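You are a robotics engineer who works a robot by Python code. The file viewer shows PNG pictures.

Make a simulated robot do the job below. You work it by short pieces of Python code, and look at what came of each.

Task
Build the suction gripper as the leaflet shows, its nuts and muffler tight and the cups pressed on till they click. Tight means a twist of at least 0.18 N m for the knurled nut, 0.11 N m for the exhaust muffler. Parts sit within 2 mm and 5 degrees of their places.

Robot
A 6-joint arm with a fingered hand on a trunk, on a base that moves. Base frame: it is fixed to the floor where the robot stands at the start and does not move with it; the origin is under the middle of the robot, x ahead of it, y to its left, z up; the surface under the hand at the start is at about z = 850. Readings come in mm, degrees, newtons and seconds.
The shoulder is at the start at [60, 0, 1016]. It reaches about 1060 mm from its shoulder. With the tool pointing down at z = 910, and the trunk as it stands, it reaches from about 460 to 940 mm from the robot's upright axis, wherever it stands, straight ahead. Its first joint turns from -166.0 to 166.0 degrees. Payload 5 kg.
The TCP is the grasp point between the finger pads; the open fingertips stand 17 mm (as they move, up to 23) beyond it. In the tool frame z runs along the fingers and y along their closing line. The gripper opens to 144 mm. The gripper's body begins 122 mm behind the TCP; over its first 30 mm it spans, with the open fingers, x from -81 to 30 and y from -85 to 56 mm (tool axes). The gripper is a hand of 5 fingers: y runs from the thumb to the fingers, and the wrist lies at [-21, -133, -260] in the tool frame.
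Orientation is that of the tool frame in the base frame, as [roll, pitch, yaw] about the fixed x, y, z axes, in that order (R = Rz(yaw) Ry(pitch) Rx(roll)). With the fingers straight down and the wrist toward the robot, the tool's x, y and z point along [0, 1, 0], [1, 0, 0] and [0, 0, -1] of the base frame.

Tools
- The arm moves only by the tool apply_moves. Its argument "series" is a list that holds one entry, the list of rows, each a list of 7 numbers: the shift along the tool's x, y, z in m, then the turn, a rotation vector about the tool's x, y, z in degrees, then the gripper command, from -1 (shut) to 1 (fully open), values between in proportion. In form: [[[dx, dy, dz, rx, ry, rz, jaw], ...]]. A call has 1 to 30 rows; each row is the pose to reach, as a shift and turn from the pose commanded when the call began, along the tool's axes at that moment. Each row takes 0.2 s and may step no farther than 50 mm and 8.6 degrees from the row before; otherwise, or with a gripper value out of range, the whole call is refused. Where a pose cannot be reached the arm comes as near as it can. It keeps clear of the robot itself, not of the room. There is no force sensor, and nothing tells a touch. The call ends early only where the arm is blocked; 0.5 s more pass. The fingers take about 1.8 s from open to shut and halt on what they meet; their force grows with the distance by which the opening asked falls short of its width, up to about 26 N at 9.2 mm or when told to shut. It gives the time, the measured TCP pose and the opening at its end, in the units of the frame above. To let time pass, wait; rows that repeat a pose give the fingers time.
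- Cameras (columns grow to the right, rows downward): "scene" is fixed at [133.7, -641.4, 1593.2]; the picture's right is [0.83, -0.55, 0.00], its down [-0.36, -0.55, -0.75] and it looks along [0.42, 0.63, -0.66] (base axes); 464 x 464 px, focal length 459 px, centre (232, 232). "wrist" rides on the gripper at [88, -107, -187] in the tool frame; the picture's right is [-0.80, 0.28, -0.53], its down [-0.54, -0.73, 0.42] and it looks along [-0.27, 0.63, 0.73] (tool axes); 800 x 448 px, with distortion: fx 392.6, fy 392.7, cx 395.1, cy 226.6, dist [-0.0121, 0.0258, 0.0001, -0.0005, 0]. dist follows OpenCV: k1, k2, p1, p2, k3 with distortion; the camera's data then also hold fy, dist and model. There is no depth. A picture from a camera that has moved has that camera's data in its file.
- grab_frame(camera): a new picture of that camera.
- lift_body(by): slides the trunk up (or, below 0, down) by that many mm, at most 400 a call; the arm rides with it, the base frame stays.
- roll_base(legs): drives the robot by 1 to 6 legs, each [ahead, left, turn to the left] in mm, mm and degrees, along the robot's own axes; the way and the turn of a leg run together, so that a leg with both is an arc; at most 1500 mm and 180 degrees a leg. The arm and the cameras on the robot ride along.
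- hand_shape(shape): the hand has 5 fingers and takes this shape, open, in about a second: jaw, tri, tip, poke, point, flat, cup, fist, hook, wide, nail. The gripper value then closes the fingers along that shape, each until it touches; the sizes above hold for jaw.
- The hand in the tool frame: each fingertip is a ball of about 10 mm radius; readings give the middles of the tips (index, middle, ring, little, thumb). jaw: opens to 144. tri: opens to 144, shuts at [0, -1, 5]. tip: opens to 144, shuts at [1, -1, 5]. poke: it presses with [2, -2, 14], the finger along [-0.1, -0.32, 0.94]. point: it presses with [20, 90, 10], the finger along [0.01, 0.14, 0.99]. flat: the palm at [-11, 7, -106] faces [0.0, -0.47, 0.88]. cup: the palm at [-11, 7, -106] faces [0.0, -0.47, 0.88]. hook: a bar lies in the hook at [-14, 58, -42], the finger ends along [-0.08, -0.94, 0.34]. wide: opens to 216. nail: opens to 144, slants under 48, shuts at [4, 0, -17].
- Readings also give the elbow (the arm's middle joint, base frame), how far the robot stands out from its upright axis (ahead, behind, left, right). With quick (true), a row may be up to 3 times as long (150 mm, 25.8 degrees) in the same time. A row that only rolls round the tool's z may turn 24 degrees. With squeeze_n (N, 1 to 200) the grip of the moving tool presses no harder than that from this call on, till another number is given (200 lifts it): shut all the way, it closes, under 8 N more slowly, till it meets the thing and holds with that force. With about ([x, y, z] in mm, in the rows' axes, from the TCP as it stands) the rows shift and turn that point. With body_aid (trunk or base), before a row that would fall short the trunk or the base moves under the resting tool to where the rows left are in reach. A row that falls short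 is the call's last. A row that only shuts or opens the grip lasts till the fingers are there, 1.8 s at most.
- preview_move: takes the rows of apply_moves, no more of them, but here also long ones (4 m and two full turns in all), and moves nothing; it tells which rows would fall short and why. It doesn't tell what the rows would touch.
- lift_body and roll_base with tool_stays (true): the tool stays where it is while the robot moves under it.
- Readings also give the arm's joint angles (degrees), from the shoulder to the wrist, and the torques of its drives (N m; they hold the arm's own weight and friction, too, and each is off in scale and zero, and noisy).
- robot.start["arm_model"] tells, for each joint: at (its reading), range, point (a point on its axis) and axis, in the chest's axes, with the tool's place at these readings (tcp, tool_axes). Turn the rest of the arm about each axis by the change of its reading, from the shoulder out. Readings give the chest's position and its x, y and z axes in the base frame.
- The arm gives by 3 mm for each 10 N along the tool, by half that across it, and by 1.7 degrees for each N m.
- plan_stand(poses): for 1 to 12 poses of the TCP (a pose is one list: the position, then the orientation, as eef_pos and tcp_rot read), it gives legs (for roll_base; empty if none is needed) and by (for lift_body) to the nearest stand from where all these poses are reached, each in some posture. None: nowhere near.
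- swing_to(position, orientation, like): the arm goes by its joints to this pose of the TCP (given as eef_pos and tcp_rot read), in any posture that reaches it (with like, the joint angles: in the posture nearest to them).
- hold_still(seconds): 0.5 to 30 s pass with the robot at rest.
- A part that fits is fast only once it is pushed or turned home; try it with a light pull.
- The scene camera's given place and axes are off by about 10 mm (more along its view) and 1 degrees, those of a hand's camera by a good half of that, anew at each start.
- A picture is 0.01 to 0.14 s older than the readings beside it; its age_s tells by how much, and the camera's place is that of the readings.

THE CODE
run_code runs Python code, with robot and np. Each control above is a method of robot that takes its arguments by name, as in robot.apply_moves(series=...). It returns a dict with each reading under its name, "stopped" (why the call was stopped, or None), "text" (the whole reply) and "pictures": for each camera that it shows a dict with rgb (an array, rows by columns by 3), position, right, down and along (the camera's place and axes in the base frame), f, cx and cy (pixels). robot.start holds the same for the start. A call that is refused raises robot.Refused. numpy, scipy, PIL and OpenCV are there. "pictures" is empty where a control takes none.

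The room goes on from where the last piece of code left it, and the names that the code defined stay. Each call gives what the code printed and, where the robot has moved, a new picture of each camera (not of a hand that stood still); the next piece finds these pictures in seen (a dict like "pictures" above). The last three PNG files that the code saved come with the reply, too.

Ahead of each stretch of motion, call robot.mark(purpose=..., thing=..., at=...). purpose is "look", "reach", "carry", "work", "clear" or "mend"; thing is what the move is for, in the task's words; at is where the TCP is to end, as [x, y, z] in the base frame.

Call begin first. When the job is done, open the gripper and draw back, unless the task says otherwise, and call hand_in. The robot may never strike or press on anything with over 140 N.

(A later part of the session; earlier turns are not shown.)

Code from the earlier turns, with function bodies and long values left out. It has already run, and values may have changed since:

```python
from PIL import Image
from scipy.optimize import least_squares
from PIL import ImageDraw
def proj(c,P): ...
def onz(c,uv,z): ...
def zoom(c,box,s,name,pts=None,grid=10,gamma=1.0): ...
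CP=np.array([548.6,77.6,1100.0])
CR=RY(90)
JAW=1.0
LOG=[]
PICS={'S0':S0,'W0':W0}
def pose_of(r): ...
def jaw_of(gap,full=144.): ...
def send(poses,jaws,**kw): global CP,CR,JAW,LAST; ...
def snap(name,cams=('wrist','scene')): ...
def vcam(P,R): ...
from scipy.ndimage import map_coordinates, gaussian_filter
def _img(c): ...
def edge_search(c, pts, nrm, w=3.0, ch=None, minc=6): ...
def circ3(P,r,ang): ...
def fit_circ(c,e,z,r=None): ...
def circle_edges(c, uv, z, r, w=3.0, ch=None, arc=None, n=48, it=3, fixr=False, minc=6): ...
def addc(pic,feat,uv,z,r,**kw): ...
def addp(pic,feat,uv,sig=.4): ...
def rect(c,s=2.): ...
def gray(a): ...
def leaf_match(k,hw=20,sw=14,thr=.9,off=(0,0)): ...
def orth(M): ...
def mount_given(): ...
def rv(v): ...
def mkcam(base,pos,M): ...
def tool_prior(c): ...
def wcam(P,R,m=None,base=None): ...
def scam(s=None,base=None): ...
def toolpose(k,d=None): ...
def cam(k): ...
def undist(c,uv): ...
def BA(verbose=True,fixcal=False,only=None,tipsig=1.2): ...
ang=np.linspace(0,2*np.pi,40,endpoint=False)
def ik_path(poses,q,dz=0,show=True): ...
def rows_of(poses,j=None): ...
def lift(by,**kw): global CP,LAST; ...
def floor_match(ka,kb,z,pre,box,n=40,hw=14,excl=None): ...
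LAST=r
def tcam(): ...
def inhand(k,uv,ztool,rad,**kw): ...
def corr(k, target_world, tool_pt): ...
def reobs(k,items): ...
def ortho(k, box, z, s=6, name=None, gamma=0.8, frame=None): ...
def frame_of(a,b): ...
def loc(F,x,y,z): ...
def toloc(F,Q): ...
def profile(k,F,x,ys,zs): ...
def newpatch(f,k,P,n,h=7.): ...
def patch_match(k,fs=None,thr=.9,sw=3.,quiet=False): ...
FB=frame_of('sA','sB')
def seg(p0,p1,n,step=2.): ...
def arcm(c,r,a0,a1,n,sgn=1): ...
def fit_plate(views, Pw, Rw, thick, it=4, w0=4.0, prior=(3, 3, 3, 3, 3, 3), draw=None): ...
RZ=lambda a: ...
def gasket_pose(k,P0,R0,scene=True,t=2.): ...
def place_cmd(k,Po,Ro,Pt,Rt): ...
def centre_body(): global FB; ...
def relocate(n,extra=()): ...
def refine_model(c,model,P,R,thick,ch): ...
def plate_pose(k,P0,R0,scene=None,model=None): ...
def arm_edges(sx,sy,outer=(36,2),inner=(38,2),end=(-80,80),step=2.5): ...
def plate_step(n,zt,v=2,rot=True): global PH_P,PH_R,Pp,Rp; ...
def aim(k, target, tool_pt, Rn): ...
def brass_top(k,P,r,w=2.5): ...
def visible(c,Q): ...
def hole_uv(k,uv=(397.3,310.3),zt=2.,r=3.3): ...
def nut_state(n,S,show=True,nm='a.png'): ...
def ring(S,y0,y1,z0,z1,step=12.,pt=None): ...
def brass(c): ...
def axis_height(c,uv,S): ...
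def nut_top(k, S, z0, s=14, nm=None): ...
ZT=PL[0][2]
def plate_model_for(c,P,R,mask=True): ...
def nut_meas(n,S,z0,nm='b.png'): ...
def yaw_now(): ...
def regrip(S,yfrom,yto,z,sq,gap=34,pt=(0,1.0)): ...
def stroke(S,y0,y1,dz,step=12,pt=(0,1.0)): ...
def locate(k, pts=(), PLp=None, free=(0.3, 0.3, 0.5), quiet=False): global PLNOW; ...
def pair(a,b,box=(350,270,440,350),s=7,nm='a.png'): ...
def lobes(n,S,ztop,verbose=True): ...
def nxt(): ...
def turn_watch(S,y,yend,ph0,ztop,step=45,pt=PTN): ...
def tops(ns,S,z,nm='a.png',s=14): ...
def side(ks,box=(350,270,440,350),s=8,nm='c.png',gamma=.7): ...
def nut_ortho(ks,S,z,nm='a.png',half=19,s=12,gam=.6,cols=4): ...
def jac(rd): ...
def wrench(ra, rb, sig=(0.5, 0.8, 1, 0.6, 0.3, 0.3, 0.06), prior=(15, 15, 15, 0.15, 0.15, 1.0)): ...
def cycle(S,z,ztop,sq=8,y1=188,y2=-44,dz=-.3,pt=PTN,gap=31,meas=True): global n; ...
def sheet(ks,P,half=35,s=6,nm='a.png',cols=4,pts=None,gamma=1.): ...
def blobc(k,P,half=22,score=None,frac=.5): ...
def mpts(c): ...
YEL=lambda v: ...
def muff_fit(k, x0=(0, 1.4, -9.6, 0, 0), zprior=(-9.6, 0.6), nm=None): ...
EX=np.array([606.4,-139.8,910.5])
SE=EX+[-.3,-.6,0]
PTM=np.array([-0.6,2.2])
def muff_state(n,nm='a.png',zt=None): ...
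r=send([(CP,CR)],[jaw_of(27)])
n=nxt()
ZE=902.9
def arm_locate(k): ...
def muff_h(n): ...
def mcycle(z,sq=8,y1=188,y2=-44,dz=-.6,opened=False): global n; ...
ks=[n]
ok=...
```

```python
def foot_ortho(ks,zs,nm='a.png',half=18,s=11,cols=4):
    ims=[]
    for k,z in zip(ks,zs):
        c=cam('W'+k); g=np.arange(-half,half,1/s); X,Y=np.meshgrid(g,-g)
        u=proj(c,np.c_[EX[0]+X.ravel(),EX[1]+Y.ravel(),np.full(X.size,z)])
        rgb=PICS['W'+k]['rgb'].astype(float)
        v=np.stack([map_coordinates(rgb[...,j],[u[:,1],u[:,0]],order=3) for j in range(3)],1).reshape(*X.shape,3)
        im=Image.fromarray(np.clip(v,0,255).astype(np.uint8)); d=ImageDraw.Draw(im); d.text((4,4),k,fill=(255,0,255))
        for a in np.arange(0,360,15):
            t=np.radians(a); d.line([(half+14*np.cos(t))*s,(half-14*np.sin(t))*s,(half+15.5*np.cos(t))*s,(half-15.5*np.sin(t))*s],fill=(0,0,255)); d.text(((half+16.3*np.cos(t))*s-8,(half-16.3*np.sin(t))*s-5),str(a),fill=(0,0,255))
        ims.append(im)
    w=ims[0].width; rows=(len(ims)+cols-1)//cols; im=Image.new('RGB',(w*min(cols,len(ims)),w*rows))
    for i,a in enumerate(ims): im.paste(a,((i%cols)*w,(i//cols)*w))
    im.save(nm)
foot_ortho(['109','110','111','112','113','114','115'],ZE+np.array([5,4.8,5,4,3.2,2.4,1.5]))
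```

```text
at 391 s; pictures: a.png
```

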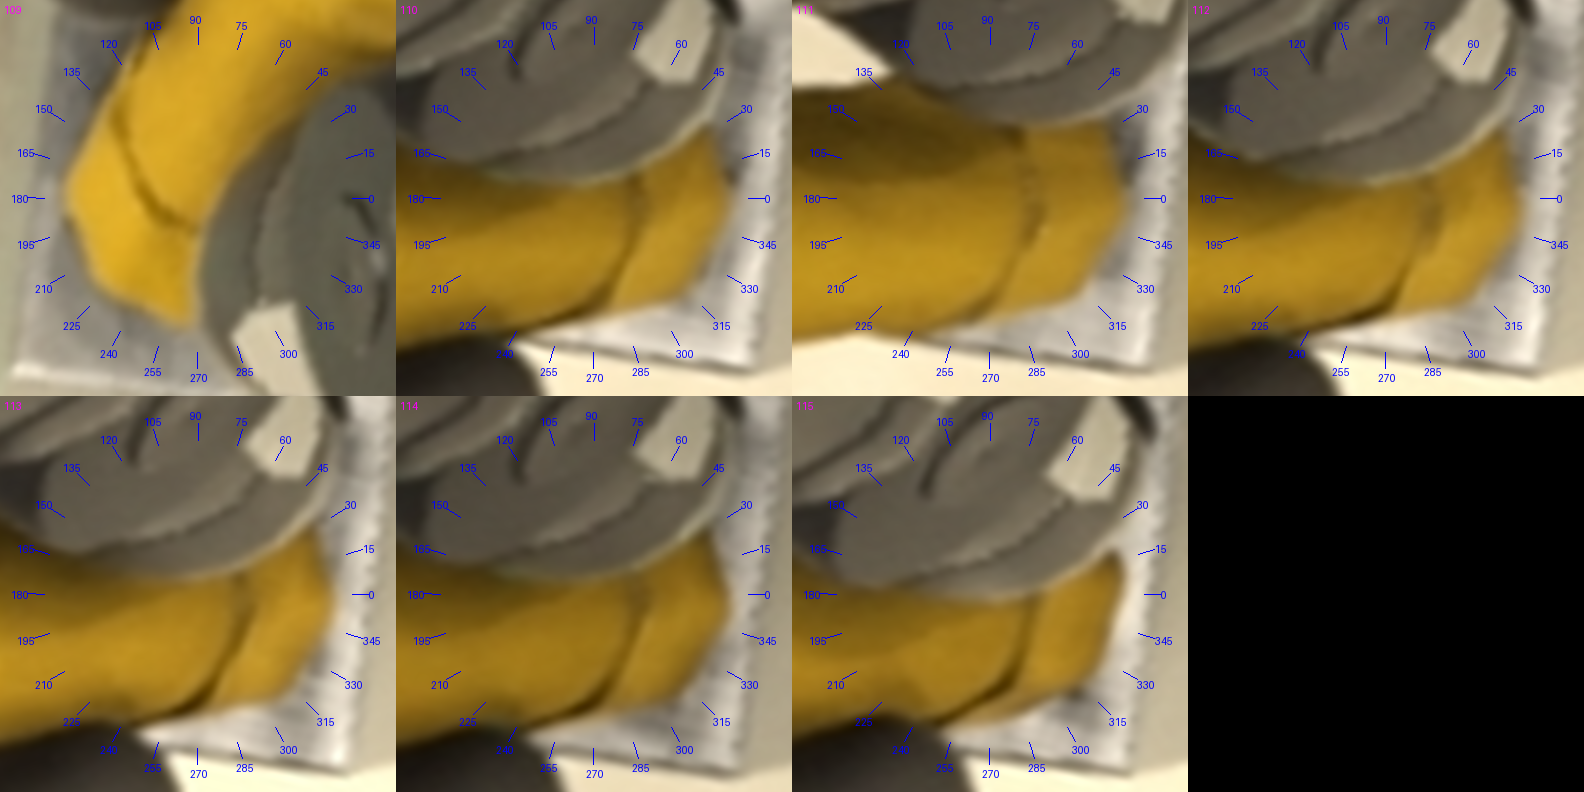

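```python
def octa(n,z):
    k='W'+n; c=cam(k); Y=gaussian_filter(YEL(_img(PICS[k])),.4); cd=np.arctan2(*(c['position'][:2]-EX[:2])[::-1]); rs=np.arange(9,15.5,.05); o=[]
    for t in cd+np.radians(np.arange(-62,40,1.5)):
        u=proj(c,np.c_[EX[0]+rs*np.cos(t),EX[1]+rs*np.sin(t),np.full(len(rs),z)]); v=map_coordinates(Y,[u[:,1],u[:,0]],order=1); g=v[:-16]-v[16:]; i=g.argmax(); o.append((t,rs[i+8],g[i]))
    o=np.array(o); ok=(o[:,2]>.4*np.percentile(o[:,2],80))&(o[:,1]>9.8)&(o[:,1]<14.5); t=o[ok,0]; rr=o[ok,1]; best=[]
    for ph in np.arange(0,45,.5):
        m=12.1*np.cos(np.pi/8)/np.cos((t-np.radians(ph))%(np.pi/4)-np.pi/8); A=np.c_[np.cos(t-cd),np.sin(t-cd),np.ones(len(t))*.3]
        s=least_squares(lambda x:np.r_[A@x+m-rr,x*.3],[0,0,0],loss='soft_l1',f_scale=.15); best.append((s.cost,ph))
    best=np.array(best); ph=best[best[:,0].argmin(),1]; yaw=np.degrees(np.arctan2(*toolpose(k)[1][1::-1,0]))
    print(n,'corner phase world',ph,'in hand',round((ph-yaw)%45,1),'cost',round(best[:,0].min(),2),'/',round(best[:,0].max(),2)); return ph
for k_,z in zip(['110','111','112','113','114','115'],[4.8,5,4,3.2,2.4,1.5]): octa(k_,ZE+z)
rL=LAST; r=send([(CP,CR)],[jaw_of(27)]); print(wrench(rL,r))
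n=nxt(); snap(n,('wrist',)); muff_h(n); octa(n,ZE+1); ks=[n]
ps=ring(SE,-44,188,CP[2]+.3,930.8,step=20,pt=PTM); send(ps,[JAW]*len(ps))
r=send([(CP,CR)],[-1],squeeze_n=13); print('  tips',r['fingertips'][0],r['fingertips'][1],r['fingertips'][4])
n=nxt(); snap(n,('wrist',)); locate('W'+n,quiet=True); octa(n,ZE+1); ks.append(n)
ps=ring(SE,188,120,930.8,930.5,step=12,pt=PTM); r=send(ps,[-1]*len(ps)); print('  tips',r['fingertips'][0],r['fingertips'][1],r['fingertips'][4],r['joint torques'])
n=nxt(); snap(n,('wrist',)); locate('W'+n,quiet=True); octa(n,ZE+1); ks.append(n)
foot_ortho(ks,[ZE+1]*3,s=14)
```

```text
110 corner phase world 44.0 in hand 43.1 cost 0.6 / 2.11
111 corner phase world 41.5 in hand 40.5 cost 0.88 / 2.63
112 corner phase world 39.5 in hand 38.8 cost 0.66 / 2.41
113 corner phase world 39.5 in hand 38.7 cost 0.64 / 2.69
114 corner phase world 41.0 in hand 40.2 cost 0.65 / 2.53
115 corner phase world 11.0 in hand 10.0 cost 0.55 / 2.66
t 392.5 stop None pos [ 608.8 -140.1  932.7] err [-0.76 -2.97  2.  ] roterr [0.07 0.21 0.  ] gap 28.6
(array([-4.36,  1.26, -0.49,  0.01,  0.02, -0.12]), array([1.3 , 0.72, 1.24, 0.14, 0.15, 0.11]))
116 arm off 0.3 -0.7 top over arm 42.4 +- 0.44
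116 corner phase world 8.0 in hand 6.9 cost 1.13 / 2.82
t 396.6 stop None pos [ 607.2 -143.1  933. ] err [-0.11 -2.54  2.2 ] roterr [-0.07 -0.21 -0.2 ] gap 28.1
t 397.9 stop None pos [ 607.  -142.7  933. ] err [-0.31 -2.14  2.2 ] roterr [ 0.31 -0.06 -0.1 ] gap 15.7
  tips [11.0, 15.9, 6.1] [-11.6, 18.6, 4.7] [-0.3, -17.0, 4.2]
117 corner phase world 4.5 in hand 41.6 cost 0.75 / 2.08
t 399.8 stop None pos [ 602.7 -139.3  931.4] err [-2.69 -0.42  0.9 ] roterr [ 0.38  0.34 -0.2 ] gap 14.8
  tips [11.6, 13.0, 4.8] [-12.6, 19.0, 5.2] [-1.4, -15.0, 2.9] [2.1, -25.11, 0.3, -17.87, 1.79, -1.55, 0.02]
118 corner phase world 1.0 in hand 16.1 cost 0.63 / 2.52
at 400 s; pictures: scene, wrist, a.png
```

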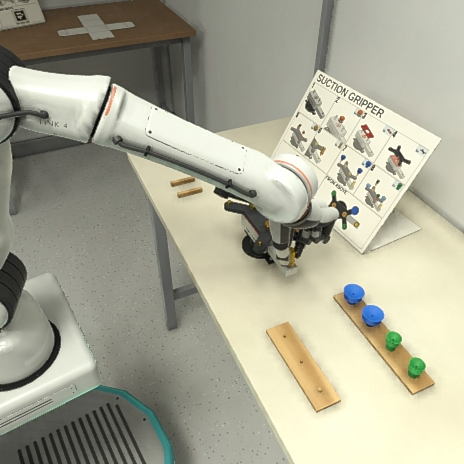

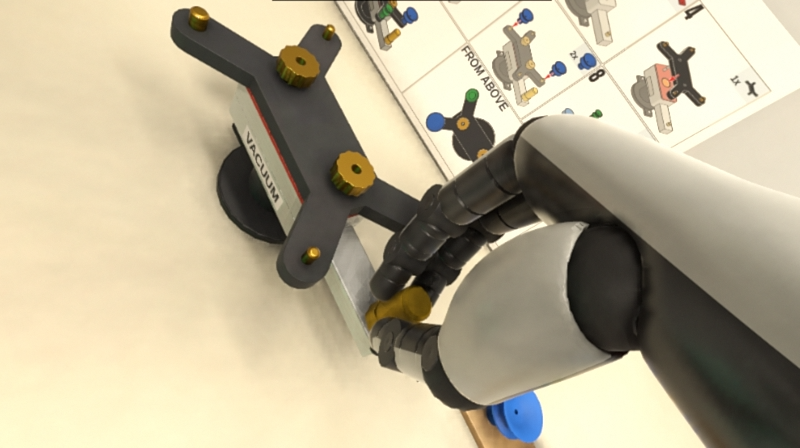

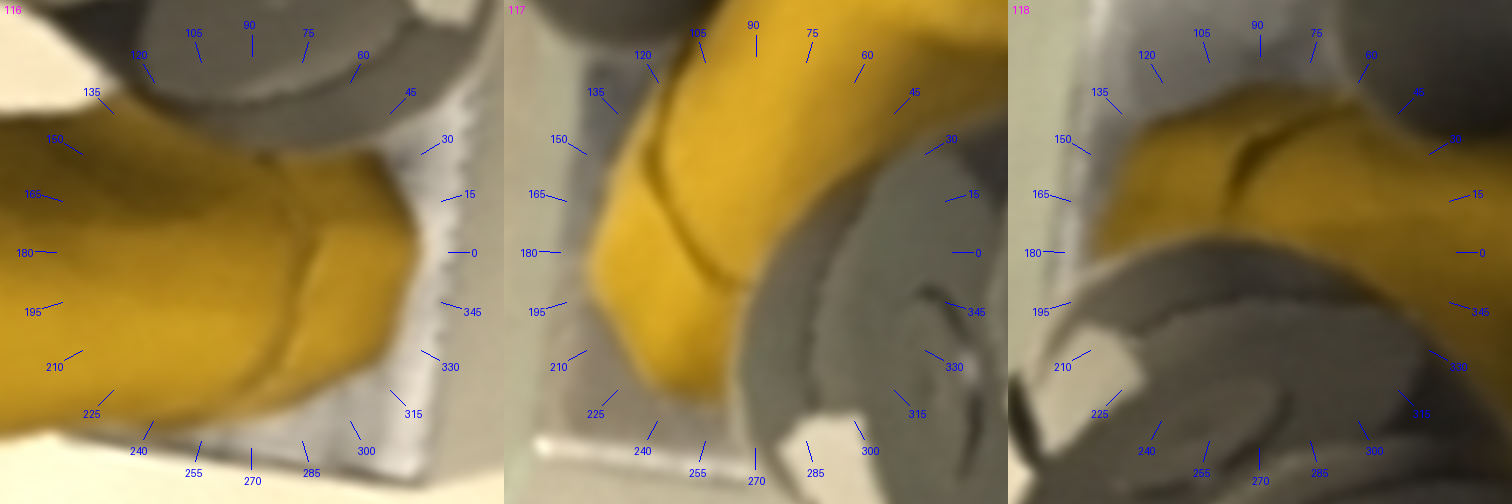

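```python
ks=[n]
for y0,y1 in [(120,98),(98,76)]:
    ps=ring(SE,y0,y1,CP[2],CP[2]-.1,step=6,pt=PTM); r=send(ps,[-1]*len(ps),squeeze_n=24); print('  tips',r['fingertips'][0],r['fingertips'][1],r['fingertips'][4],r['joint torques'],r['tcp_rot'])
    n=nxt(); snap(n,('wrist',)); locate('W'+n,quiet=True); octa(n,ZE+.7); ks.append(n); print(np.degrees(np.arctan2(*toolpose('W'+n)[1][1::-1,0])),toolpose('W'+n)[0]-EX)
foot_ortho(ks,[ZE+.7]*3,s=14)
```

```text
t 401.3 stop None pos [ 601.8 -137.1  931.3] err [-3.54  0.91  0.9 ] roterr [ 0.54 -0.23  0.5 ] gap 13.2
  tips [12.0, 10.2, 3.9] [-12.6, 19.0, 5.2] [-3.9, -13.8, 2.4] [3.0, -24.06, -0.64, -19.59, 0.8, -3.74, -0.06] [179.7, -0.5, 98.5]
119 corner phase world 2.0 in hand 38.5 cost 0.8 / 2.54
98.47000457141719 [-4.12  3.26 20.12]
t 402.8 stop None pos [ 605.4 -133.5  930.7] err [-0.21  3.69  0.4 ] roterr [ 0.61 -0.05  0.  ] gap 11.5
  tips [10.8, 7.8, 3.2] [-11.5, 18.8, 5.0] [7.8, -10.2, 2.1] [7.47, -22.22, -0.21, -18.61, -1.75, -3.76, -0.3] [-179.9, -0.6, 76.0]
120 corner phase world 8.0 in hand 22.0 cost 0.13 / 0.26
76.04306238085947 [-1.45  6.51 20.28]
at 403 s; pictures: scene, wrist, a.png
```

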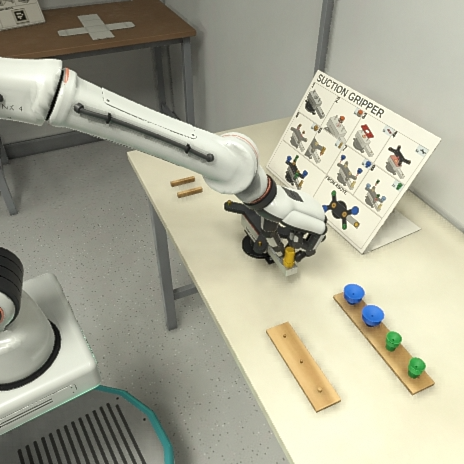

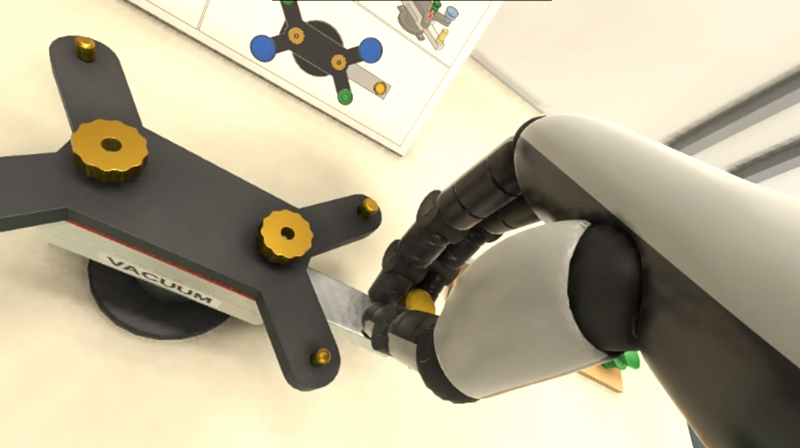

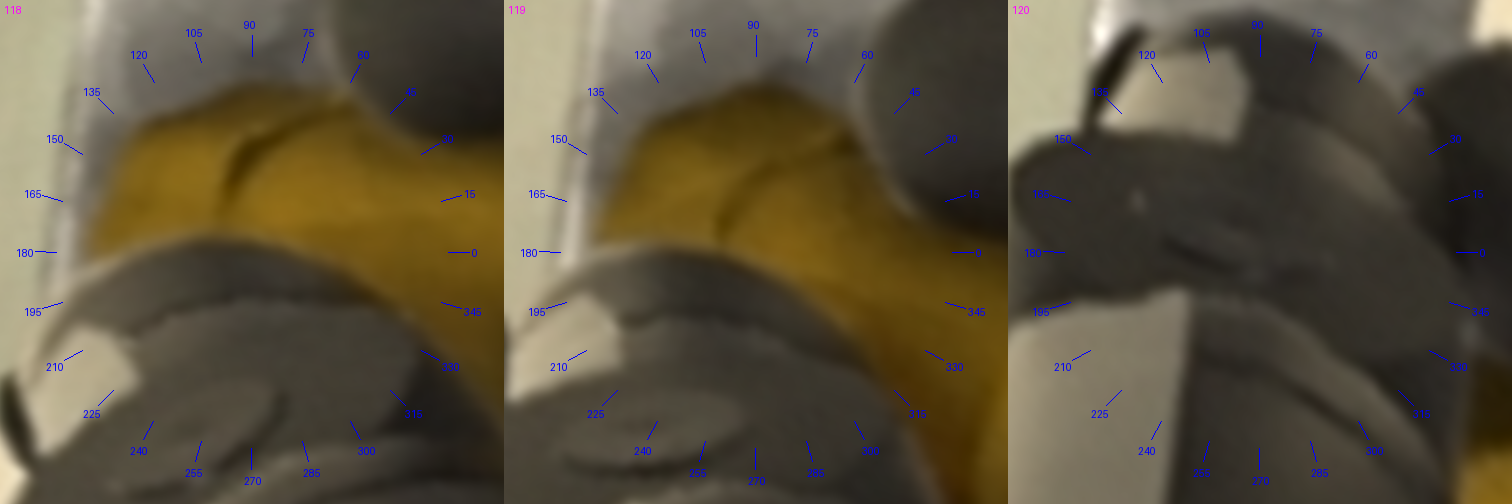

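```python
rL=LAST; r119=PICS['W119']['rd']
r=send([(CP,CR)],[jaw_of(36)]); w,sd=wrench(rL,r); d=(toolpose('W120')[0]-EX)/1000; print(w,sd,'about axis',w[5]+d[0]*w[1]-d[1]*w[0], r['joint torques'])
n=nxt(); snap(n); locate('W'+n); octa(n,ZE+.7)
foot_ortho(['119',n],[ZE+.7]*2,s=14)
# unloaded torques near this place, for a baseline
for L in LOG[-40:]:
    cr=L[1]; print(round(L[3]['time'],1),round(np.degrees(np.arctan2(cr[1,0],cr[0,0]))),round(L[2],2),L[3]['joint torques'])
```

```text
t 404.5 stop None pos [ 603.7 -139.9  931.4] err [-1.91 -2.71  1.1 ] roterr [0.12 0.07 0.1 ] gap 35.6
[ -0.77 -13.37   3.75  -0.     0.01  -0.37] [1.61 0.83 1.42 0.15 0.15 0.13] about axis -0.34153037055601315 [-0.25, -19.97, 0.27, -15.18, 0.08, -1.85, -0.03]
W121 located [ 0.75  0.91  0.52 -0.04 -0.01 -0.02 -0.24 -0.13 -0.14  0.03] n 98 rms 0.12
121 corner phase world 42.5 in hand 11.4 cost 0.81 / 3.13
310.6 -44 -1 [1.13, -29.86, 0.16, -12.93, -2.02, -0.14, 0.05]
312.1 -44 -0.57 [0.37, -30.15, -0.29, -13.25, -1.75, 0.13, 0.0]
316.1 -172 -0.57 [-0.53, -29.0, 0.03, -13.53, 1.89, 1.98, 0.09]
317.2 -172 -1 [0.58, -29.95, -0.08, -13.54, 1.71, 1.69, 0.08]
319.1 113 -1 [0.02, -23.26, -0.43, -16.57, 1.31, -1.28, 0.2]
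320.7 68 -1 [0.43, -20.03, -0.39, -16.1, -0.78, -1.94, 0.13]
322.1 48 -1 [3.67, -20.77, -0.32, -16.89, -2.75, -0.96, 0.26]
323.1 33 -1 [4.38, -21.7, -0.3, -15.28, -2.81, 0.16, 0.22]
324.2 15 -1 [2.29, -23.12, -0.17, -14.06, -2.86, -0.31, 0.42]
325.6 15 -0.57 [-0.36, -24.01, 0.13, -14.6, -2.15, -0.37, 0.03]
329.9 88 -0.54 [-0.47, -24.52, -0.32, -14.88, 1.59, 0.13, 0.18]
331.3 88 -0.54 [-0.03, -25.64, 0.49, -14.25, 1.59, 0.19, 0.02]
332.8 88 -1 [-0.28, -25.12, -0.27, -14.14, 1.5, 0.3, 0.12]
334.1 88 -1 [-0.46, -24.68, 0.0, -14.79, 1.53, 0.29, 0.08]
338.0 -174 -1 [0.6, -31.43, -0.04, -13.04, 1.81, 1.88, 0.14]
339.2 -174 -1 [-0.28, -28.01, -0.3, -12.0, 1.23, 1.37, -0.01]
344.0 -44 -1 [-0.82, -27.74, -0.01, -12.66, -1.21, -0.31, 0.03]
346.2 -44 -0.62 [-0.03, -30.03, -0.13, -12.49, -1.86, 0.06, 0.22]
350.3 -172 -0.62 [-0.84, -31.5, 0.49, -12.66, 1.74, 2.04, 0.06]
351.8 -172 -1 [0.94, -31.03, -0.61, -13.44, 1.27, 1.36, 0.05]
356.3 -44 -1 [0.45, -29.45, -0.29, -12.26, -2.03, 0.14, 0.06]
357.8 -44 -0.62 [-0.46, -29.37, -0.1, -12.96, -1.86, 0.1, 0.13]
361.9 -172 -0.62 [-1.04, -30.33, -0.09, -13.31, 1.81, 2.04, 0.16]
363.4 -172 -1 [0.51, -30.84, 0.16, -13.61, 1.32, 1.28, 0.03]
368.0 -44 -1 [0.03, -30.42, -0.35, -13.03, -1.68, 0.61, 0.07]
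369.5 -44 -0.62 [0.17, -29.62, -0.25, -12.71, -1.86, 0.15, 0.08]
373.5 -172 -0.62 [-0.84, -31.07, -0.33, -13.18, 1.89, 2.15, 0.1]
375.0 -172 -1 [1.55, -32.34, 0.08, -14.14, 1.31, 1.62, 0.02]
379.5 -44 -1 [0.82, -30.21, -0.18, -12.91, -1.87, 0.24, 0.11]
381.0 -44 -0.62 [-0.24, -29.5, -0.64, -13.34, -1.75, 0.08, 0.02]
384.9 -172 -0.62 [-0.87, -31.23, -0.39, -12.52, 1.8, 1.98, 0.19]
386.2 -172 -1 [0.7, -31.13, 0.09, -14.16, 1.56, 1.94, 0.08]
391.0 -44 -1 [0.02, -29.38, -0.27, -11.31, -1.36, 1.23, 0.04]
392.5 -44 -0.62 [-0.07, -30.49, -0.07, -12.69, -1.86, -0.01, 0.13]
396.6 -172 -0.62 [-0.15, -31.49, -0.67, -12.63, 1.82, 1.9, -0.05]
397.9 -172 -1 [0.02, -31.06, -0.6, -13.58, 1.81, 1.88, 0.05]
399.8 120 -1 [2.1, -25.11, 0.3, -17.87, 1.79, -1.55, 0.02]
401.3 98 -1 [3.0, -24.06, -0.64, -19.59, 0.8, -3.74, -0.06]
402.8 76 -1 [7.47, -22.22, -0.21, -18.61, -1.75, -3.76, -0.3]
404.5 76 -0.5 [-0.25, -19.97, 0.27, -15.18, 0.08, -1.85, -0.03]
at 405 s; pictures: scene, wrist, a.png
```

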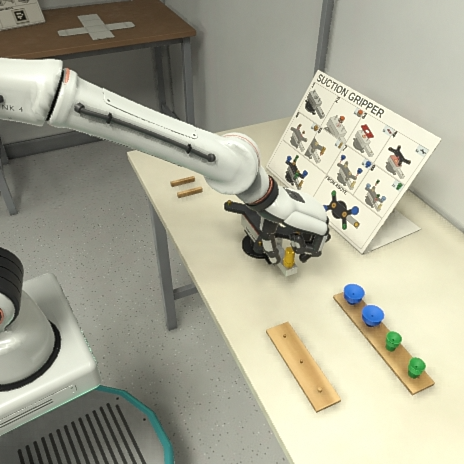

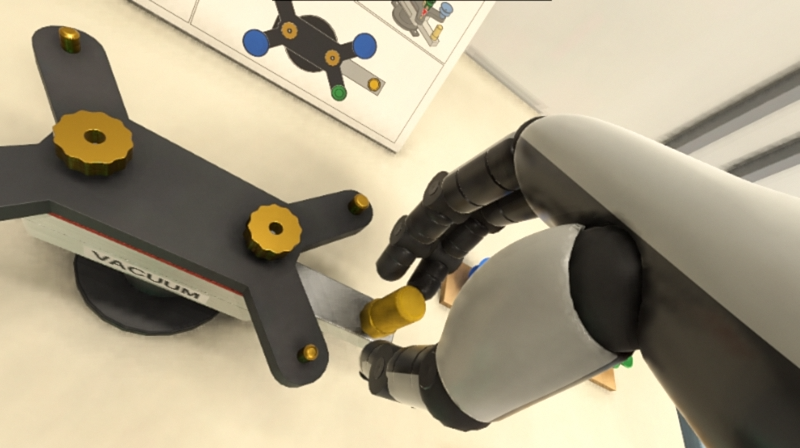

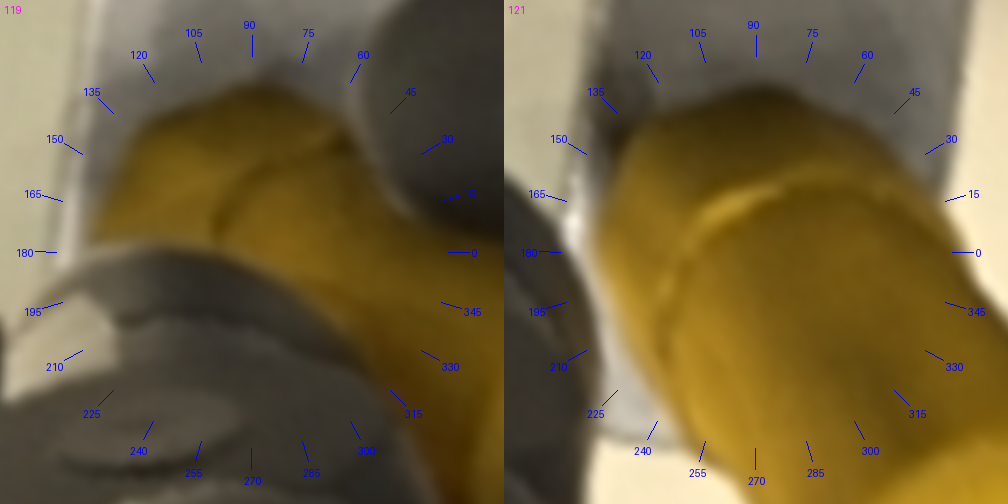

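```python
C0={'b1':np.array([680,-264,890.]),'b2':np.array([671,-325,890.]),'g1':np.array([662,-387,890.]),'g2':np.array([654,-448,890.])}
sheet(['W87','W107','W111','W97','W104','S121'],C0['b1']-[0,0,12],half=45,s=6,cols=3,nm='a.png')
sheet(['W105','W107','W111','W115','W104','S121'],C0['g1']-[0,0,12],half=30,s=9,cols=3,nm='b.png')
zoom(PICS['W121'],(30,10,110,80),10,'c.png',gamma=.7)
```

```text
at 405 s; pictures: a.png, b.png, c.png
```

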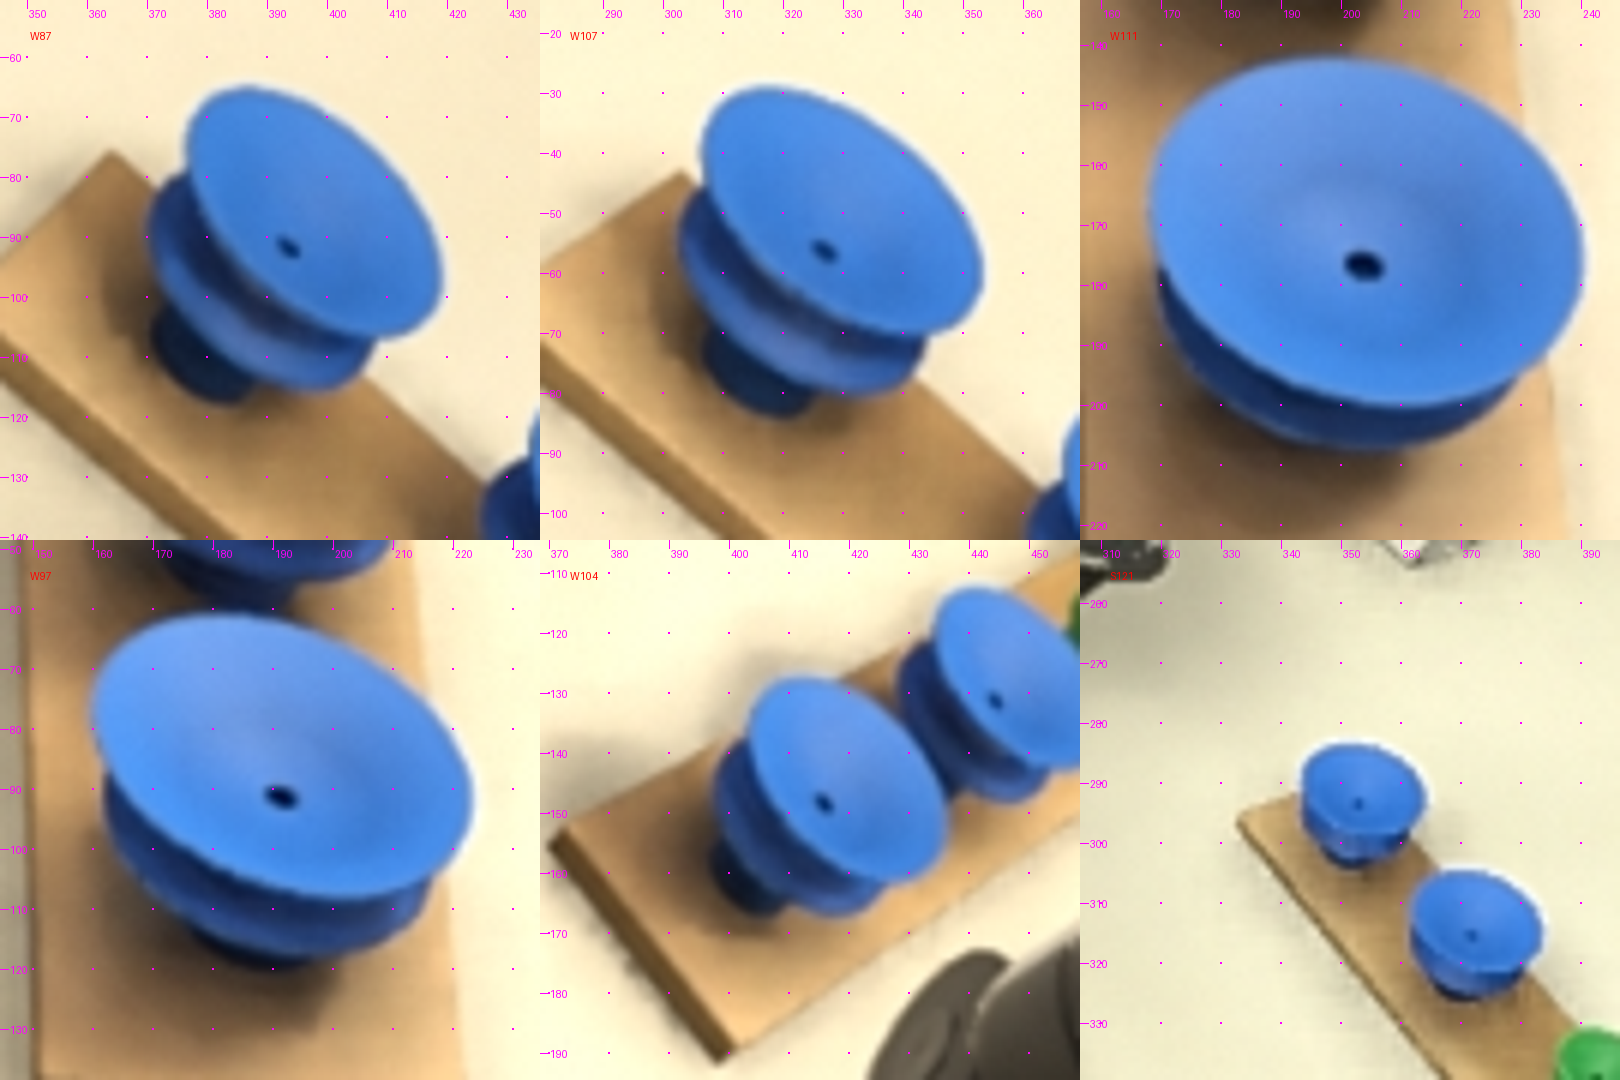

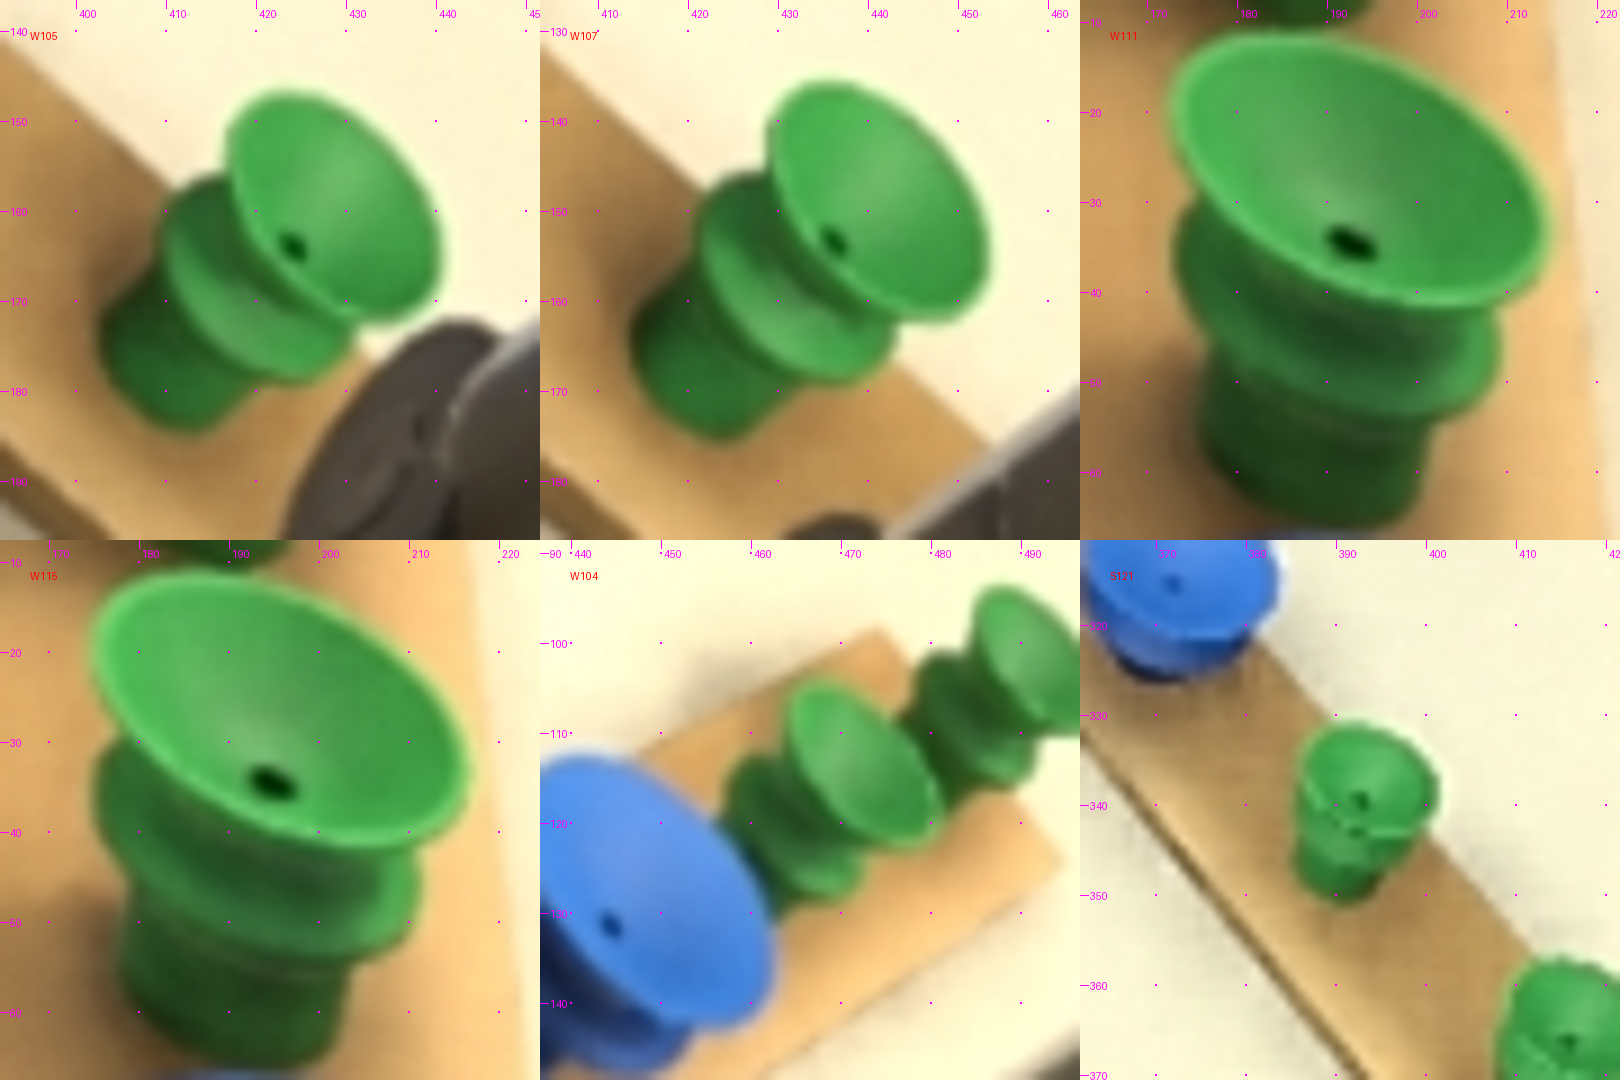

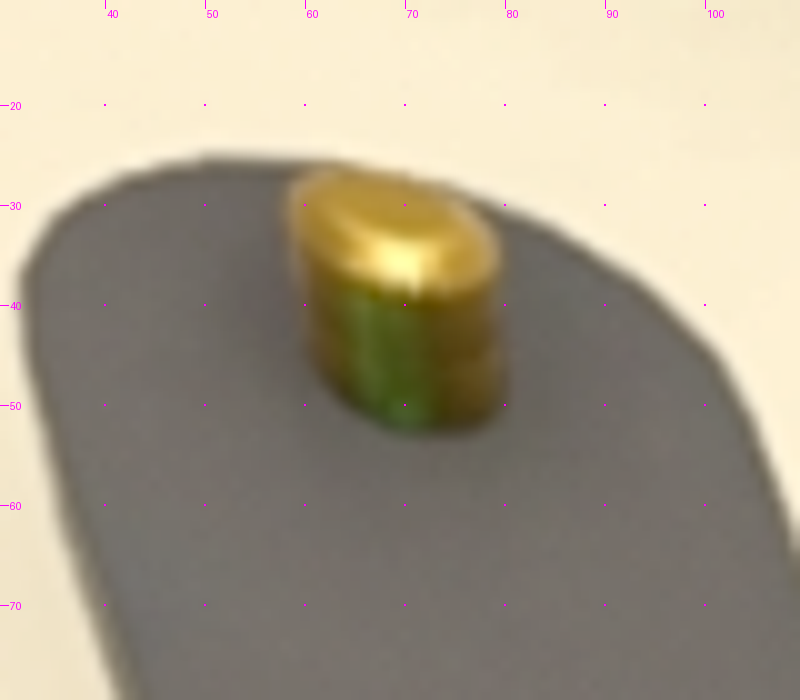

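```python
def edge_pts(k,P,r,w=3.,sel=None,n=60,minc=12):
    c=cam(k); a=np.linspace(0,2*np.pi,n,endpoint=False); cd=np.arctan2(*(c['position'][:2]-P[:2])[::-1]); rel=np.degrees(a-cd+np.pi)%360-180
    if sel is not None: a=a[sel(rel)]
    p=proj(c,circ3(P,r,a)); t=proj(c,circ3(P,r,a+.01))-p; nr=np.c_[t[:,1],-t[:,0]]; nr/=np.linalg.norm(nr,axis=1)[:,None]; nr*=np.sign((nr*(p-proj(c,P))).sum(1))[:,None]
    ok=(p[:,0]>5)&(p[:,0]<c['rgb'].shape[1]-5)&(p[:,1]>5)&(p[:,1]<c['rgb'].shape[0]-5)
    e=edge_search(c,p[ok],nr[ok],w,None,minc); return e[~np.isnan(e[:,0])]
def fit3(ks,P,r,sel=None,fixxy=False,w=(4,2,1.5),soft=.7):
    x=np.r_[P,r]
    for ww in w:
        E=[(k,edge_pts(k,x[:3],x[3],ww,sel)) for k in ks]; E=[(k,e) for k,e in E if len(e)>3]
        def f(y):
            out=[]
            for j,(k,e) in enumerate(E):
                Q=onz(cam(k),e,y[2]); out.append((np.linalg.norm(Q[:,:2]-y[:2]-y[4+2*j:6+2*j],axis=1)-y[3])/.25)
            out.append(y[4:]/soft)
            if fixxy: out.append((y[:2]-P[:2])/.05)
            return np.concatenate(out)
        o=least_squares(f,np.r_[x,np.zeros(2*len(E))],loss='cauchy'); x=o.x[:4]
    return x,{k:o.x[4+2*j:6+2*j].round(1) for j,(k,e) in enumerate(E)}
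KS={'b1':['W86','W87','W105','W107','W111','W113','W97','W93','W104','W77'],'b2':['W86','W87','W105','W107','W111','W113','W97','W93','W104'],'g1':['W105','W107','W111','W113','W115','W104'],'g2':['W104','W76','W77','W103']}
LIP={}
for nme in C0:
    x,d=fit3(KS[nme],C0[nme],20. if nme[0]=='b' else 14.); LIP[nme]=x; print(nme,x,d)
sheet(['W87','W107','W111','W97','W104','S121'],LIP['b1'][:3]-[0,0,12],half=45,s=6,cols=3,nm='a.png',pts=circ3(LIP['b1'][:3],LIP['b1'][3],ang))
sheet(['W105','W107','W111','W115','W104','S121'],LIP['g1'][:3]-[0,0,12],half=30,s=9,cols=3,nm='b.png',pts=np.vstack([circ3(LIP[q][:3],LIP[q][3],ang) for q in ('g1','g2')]))
```

```text
b1 [ 680.33 -263.11  889.81   21.14] {'W86': array([-0.4, -0.8]), 'W87': array([0.4, 0.4]), 'W105': array([-0.8, -0. ]), 'W107': array([-0.2,  0.1]), 'W111': array([ 0.1, -0. ]), 'W113': array([0.3, 0. ]), 'W97': array([-0.1, -0.3]), 'W93': array([0.1, 0.2]), 'W104': array([-0.1,  0.3]), 'W77': array([ 0.7, -0.2])}
b2 [ 671.78 -324.6   889.79   21.11] {'W86': array([-0.1, -0.8]), 'W87': array([0.5, 0.3]), 'W105': array([-0.8,  0.2]), 'W107': array([-0.2,  0.1]), 'W111': array([ 0.1, -0.3]), 'W113': array([ 0.4, -0.1]), 'W97': array([-0.2, -0.3]), 'W93': array([0.2, 0.2]), 'W104': array([-0. ,  0.3])}
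g1 [ 663.38 -386.06  889.65   13.85] {'W105': array([-0.7,  0.4]), 'W107': array([-0.1,  0.1]), 'W111': array([ 0. , -0.4]), 'W113': array([ 0.3, -0.2]), 'W115': array([-0., -0.]), 'W104': array([0.2, 0. ])}
Traceback (most recent call last):
  File "code133", line 23, in <module>
    x,d=fit3(KS[nme],C0[nme],20. if nme[0]=='b' else 14.); LIP[nme]=x; print(nme,x,d)
        ~~~~^^^^^^^^^^^^^^^^^^^^^^^^^^^^^^^^^^^^^^^^^^^^^
  File "code133", line 10, in fit3
    E=[(k,edge_pts(k,x[:3],x[3],ww,sel)) for k in ks]; E=[(k,e) for k,e in E if len(e)>3]
          ~~~~~~~~^^^^^^^^^^^^^^^^^^^^^
  File "code133", line 6, in edge_pts
    e=edge_search(c,p[ok],nr[ok],w,None,minc); return e[~np.isnan(e[:,0])]
                                                                  ~^^^^^
IndexError: too many indices for array: array is 1-dimensional, but 2 were indexed
at 405 s; pictures: none, as the robot has not moved
```

```python
LIP['g2']=LIP['g1']+(LIP['g1']-LIP['b2'])*[1,1,0,0]; print(LIP['g2'])
near=lambda lim:(lambda rel:np.abs(rel)<lim)
for nme,z,r_ in [('b1',877,17.5),('g1',877,11.5)]:
    x,d=fit3([k for k in KS[nme] if k not in('W77',)],np.r_[LIP[nme][:2],z],r_,sel=near(85),fixxy=True,w=(2.5,2,1.5),soft=.4); print(nme,'fold',x)
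for nme,z,r_,ks in [('b1',857.5,9.5,['W86','W87','W105','W107','W104']),('g1',857.5,8,['W105','W107','W111','W115'])]:
    x,d=fit3(ks,np.r_[LIP[nme][:2],z],r_,sel=near(80),fixxy=True,w=(2.5,2,1.5),soft=.4); print(nme,'foot',x)
def prof(nme,pr):
    return np.vstack([circ3(np.r_[LIP[nme][:2],z],r_,ang[::2]) for z,r_ in pr])
sheet(['W87','W107','W111','W97','W104','S121'],LIP['b1'][:3]-[0,0,12],half=45,s=6,cols=3,nm='a.png',pts=prof('b1',[(889.8,21.1),(876.5,18),(857.5,9.5)]),gamma=.7)
sheet(['W105','W107','W111','W115','W104','S121'],LIP['g1'][:3]-[0,0,12],half=30,s=9,cols=3,nm='b.png',pts=np.vstack([prof('g1',[(889.8,13.9),(876.5,11.8),(857.5,8)]),prof('g2',[(889.8,13.9)])]),gamma=.7)
NP={'bN':(-46,78),'bF':(46,-78),'gF':(46,78),'gN':(-46,-78)}
NPW={q:np.array(loc(FB,*v,ZT+9.5)).ravel() for q,v in NP.items()}; print(NPW)
# the leaflet's own drawings of the cups
zoom(PICS['W83'],(380,0,620,150),6,'c.png')
```

```text
[ 654.99 -447.52  889.65   13.85]
b1 fold [ 680.33 -263.1   874.71   18.55]
g1 fold [ 663.38 -386.07  876.31   12.69]
b1 foot [ 680.33 -263.11  858.04    8.64]
g1 foot [ 663.38 -386.06  857.72    8.58]
{'bN': array([588.81,  67.43, 944.39]), 'bF': array([658.46, -99.75, 944.39]), 'gF': array([679.94,  54.76, 944.39]), 'gN': array([567.33, -87.08, 944.39])}
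at 405 s; pictures: a.png, b.png, c.png
```

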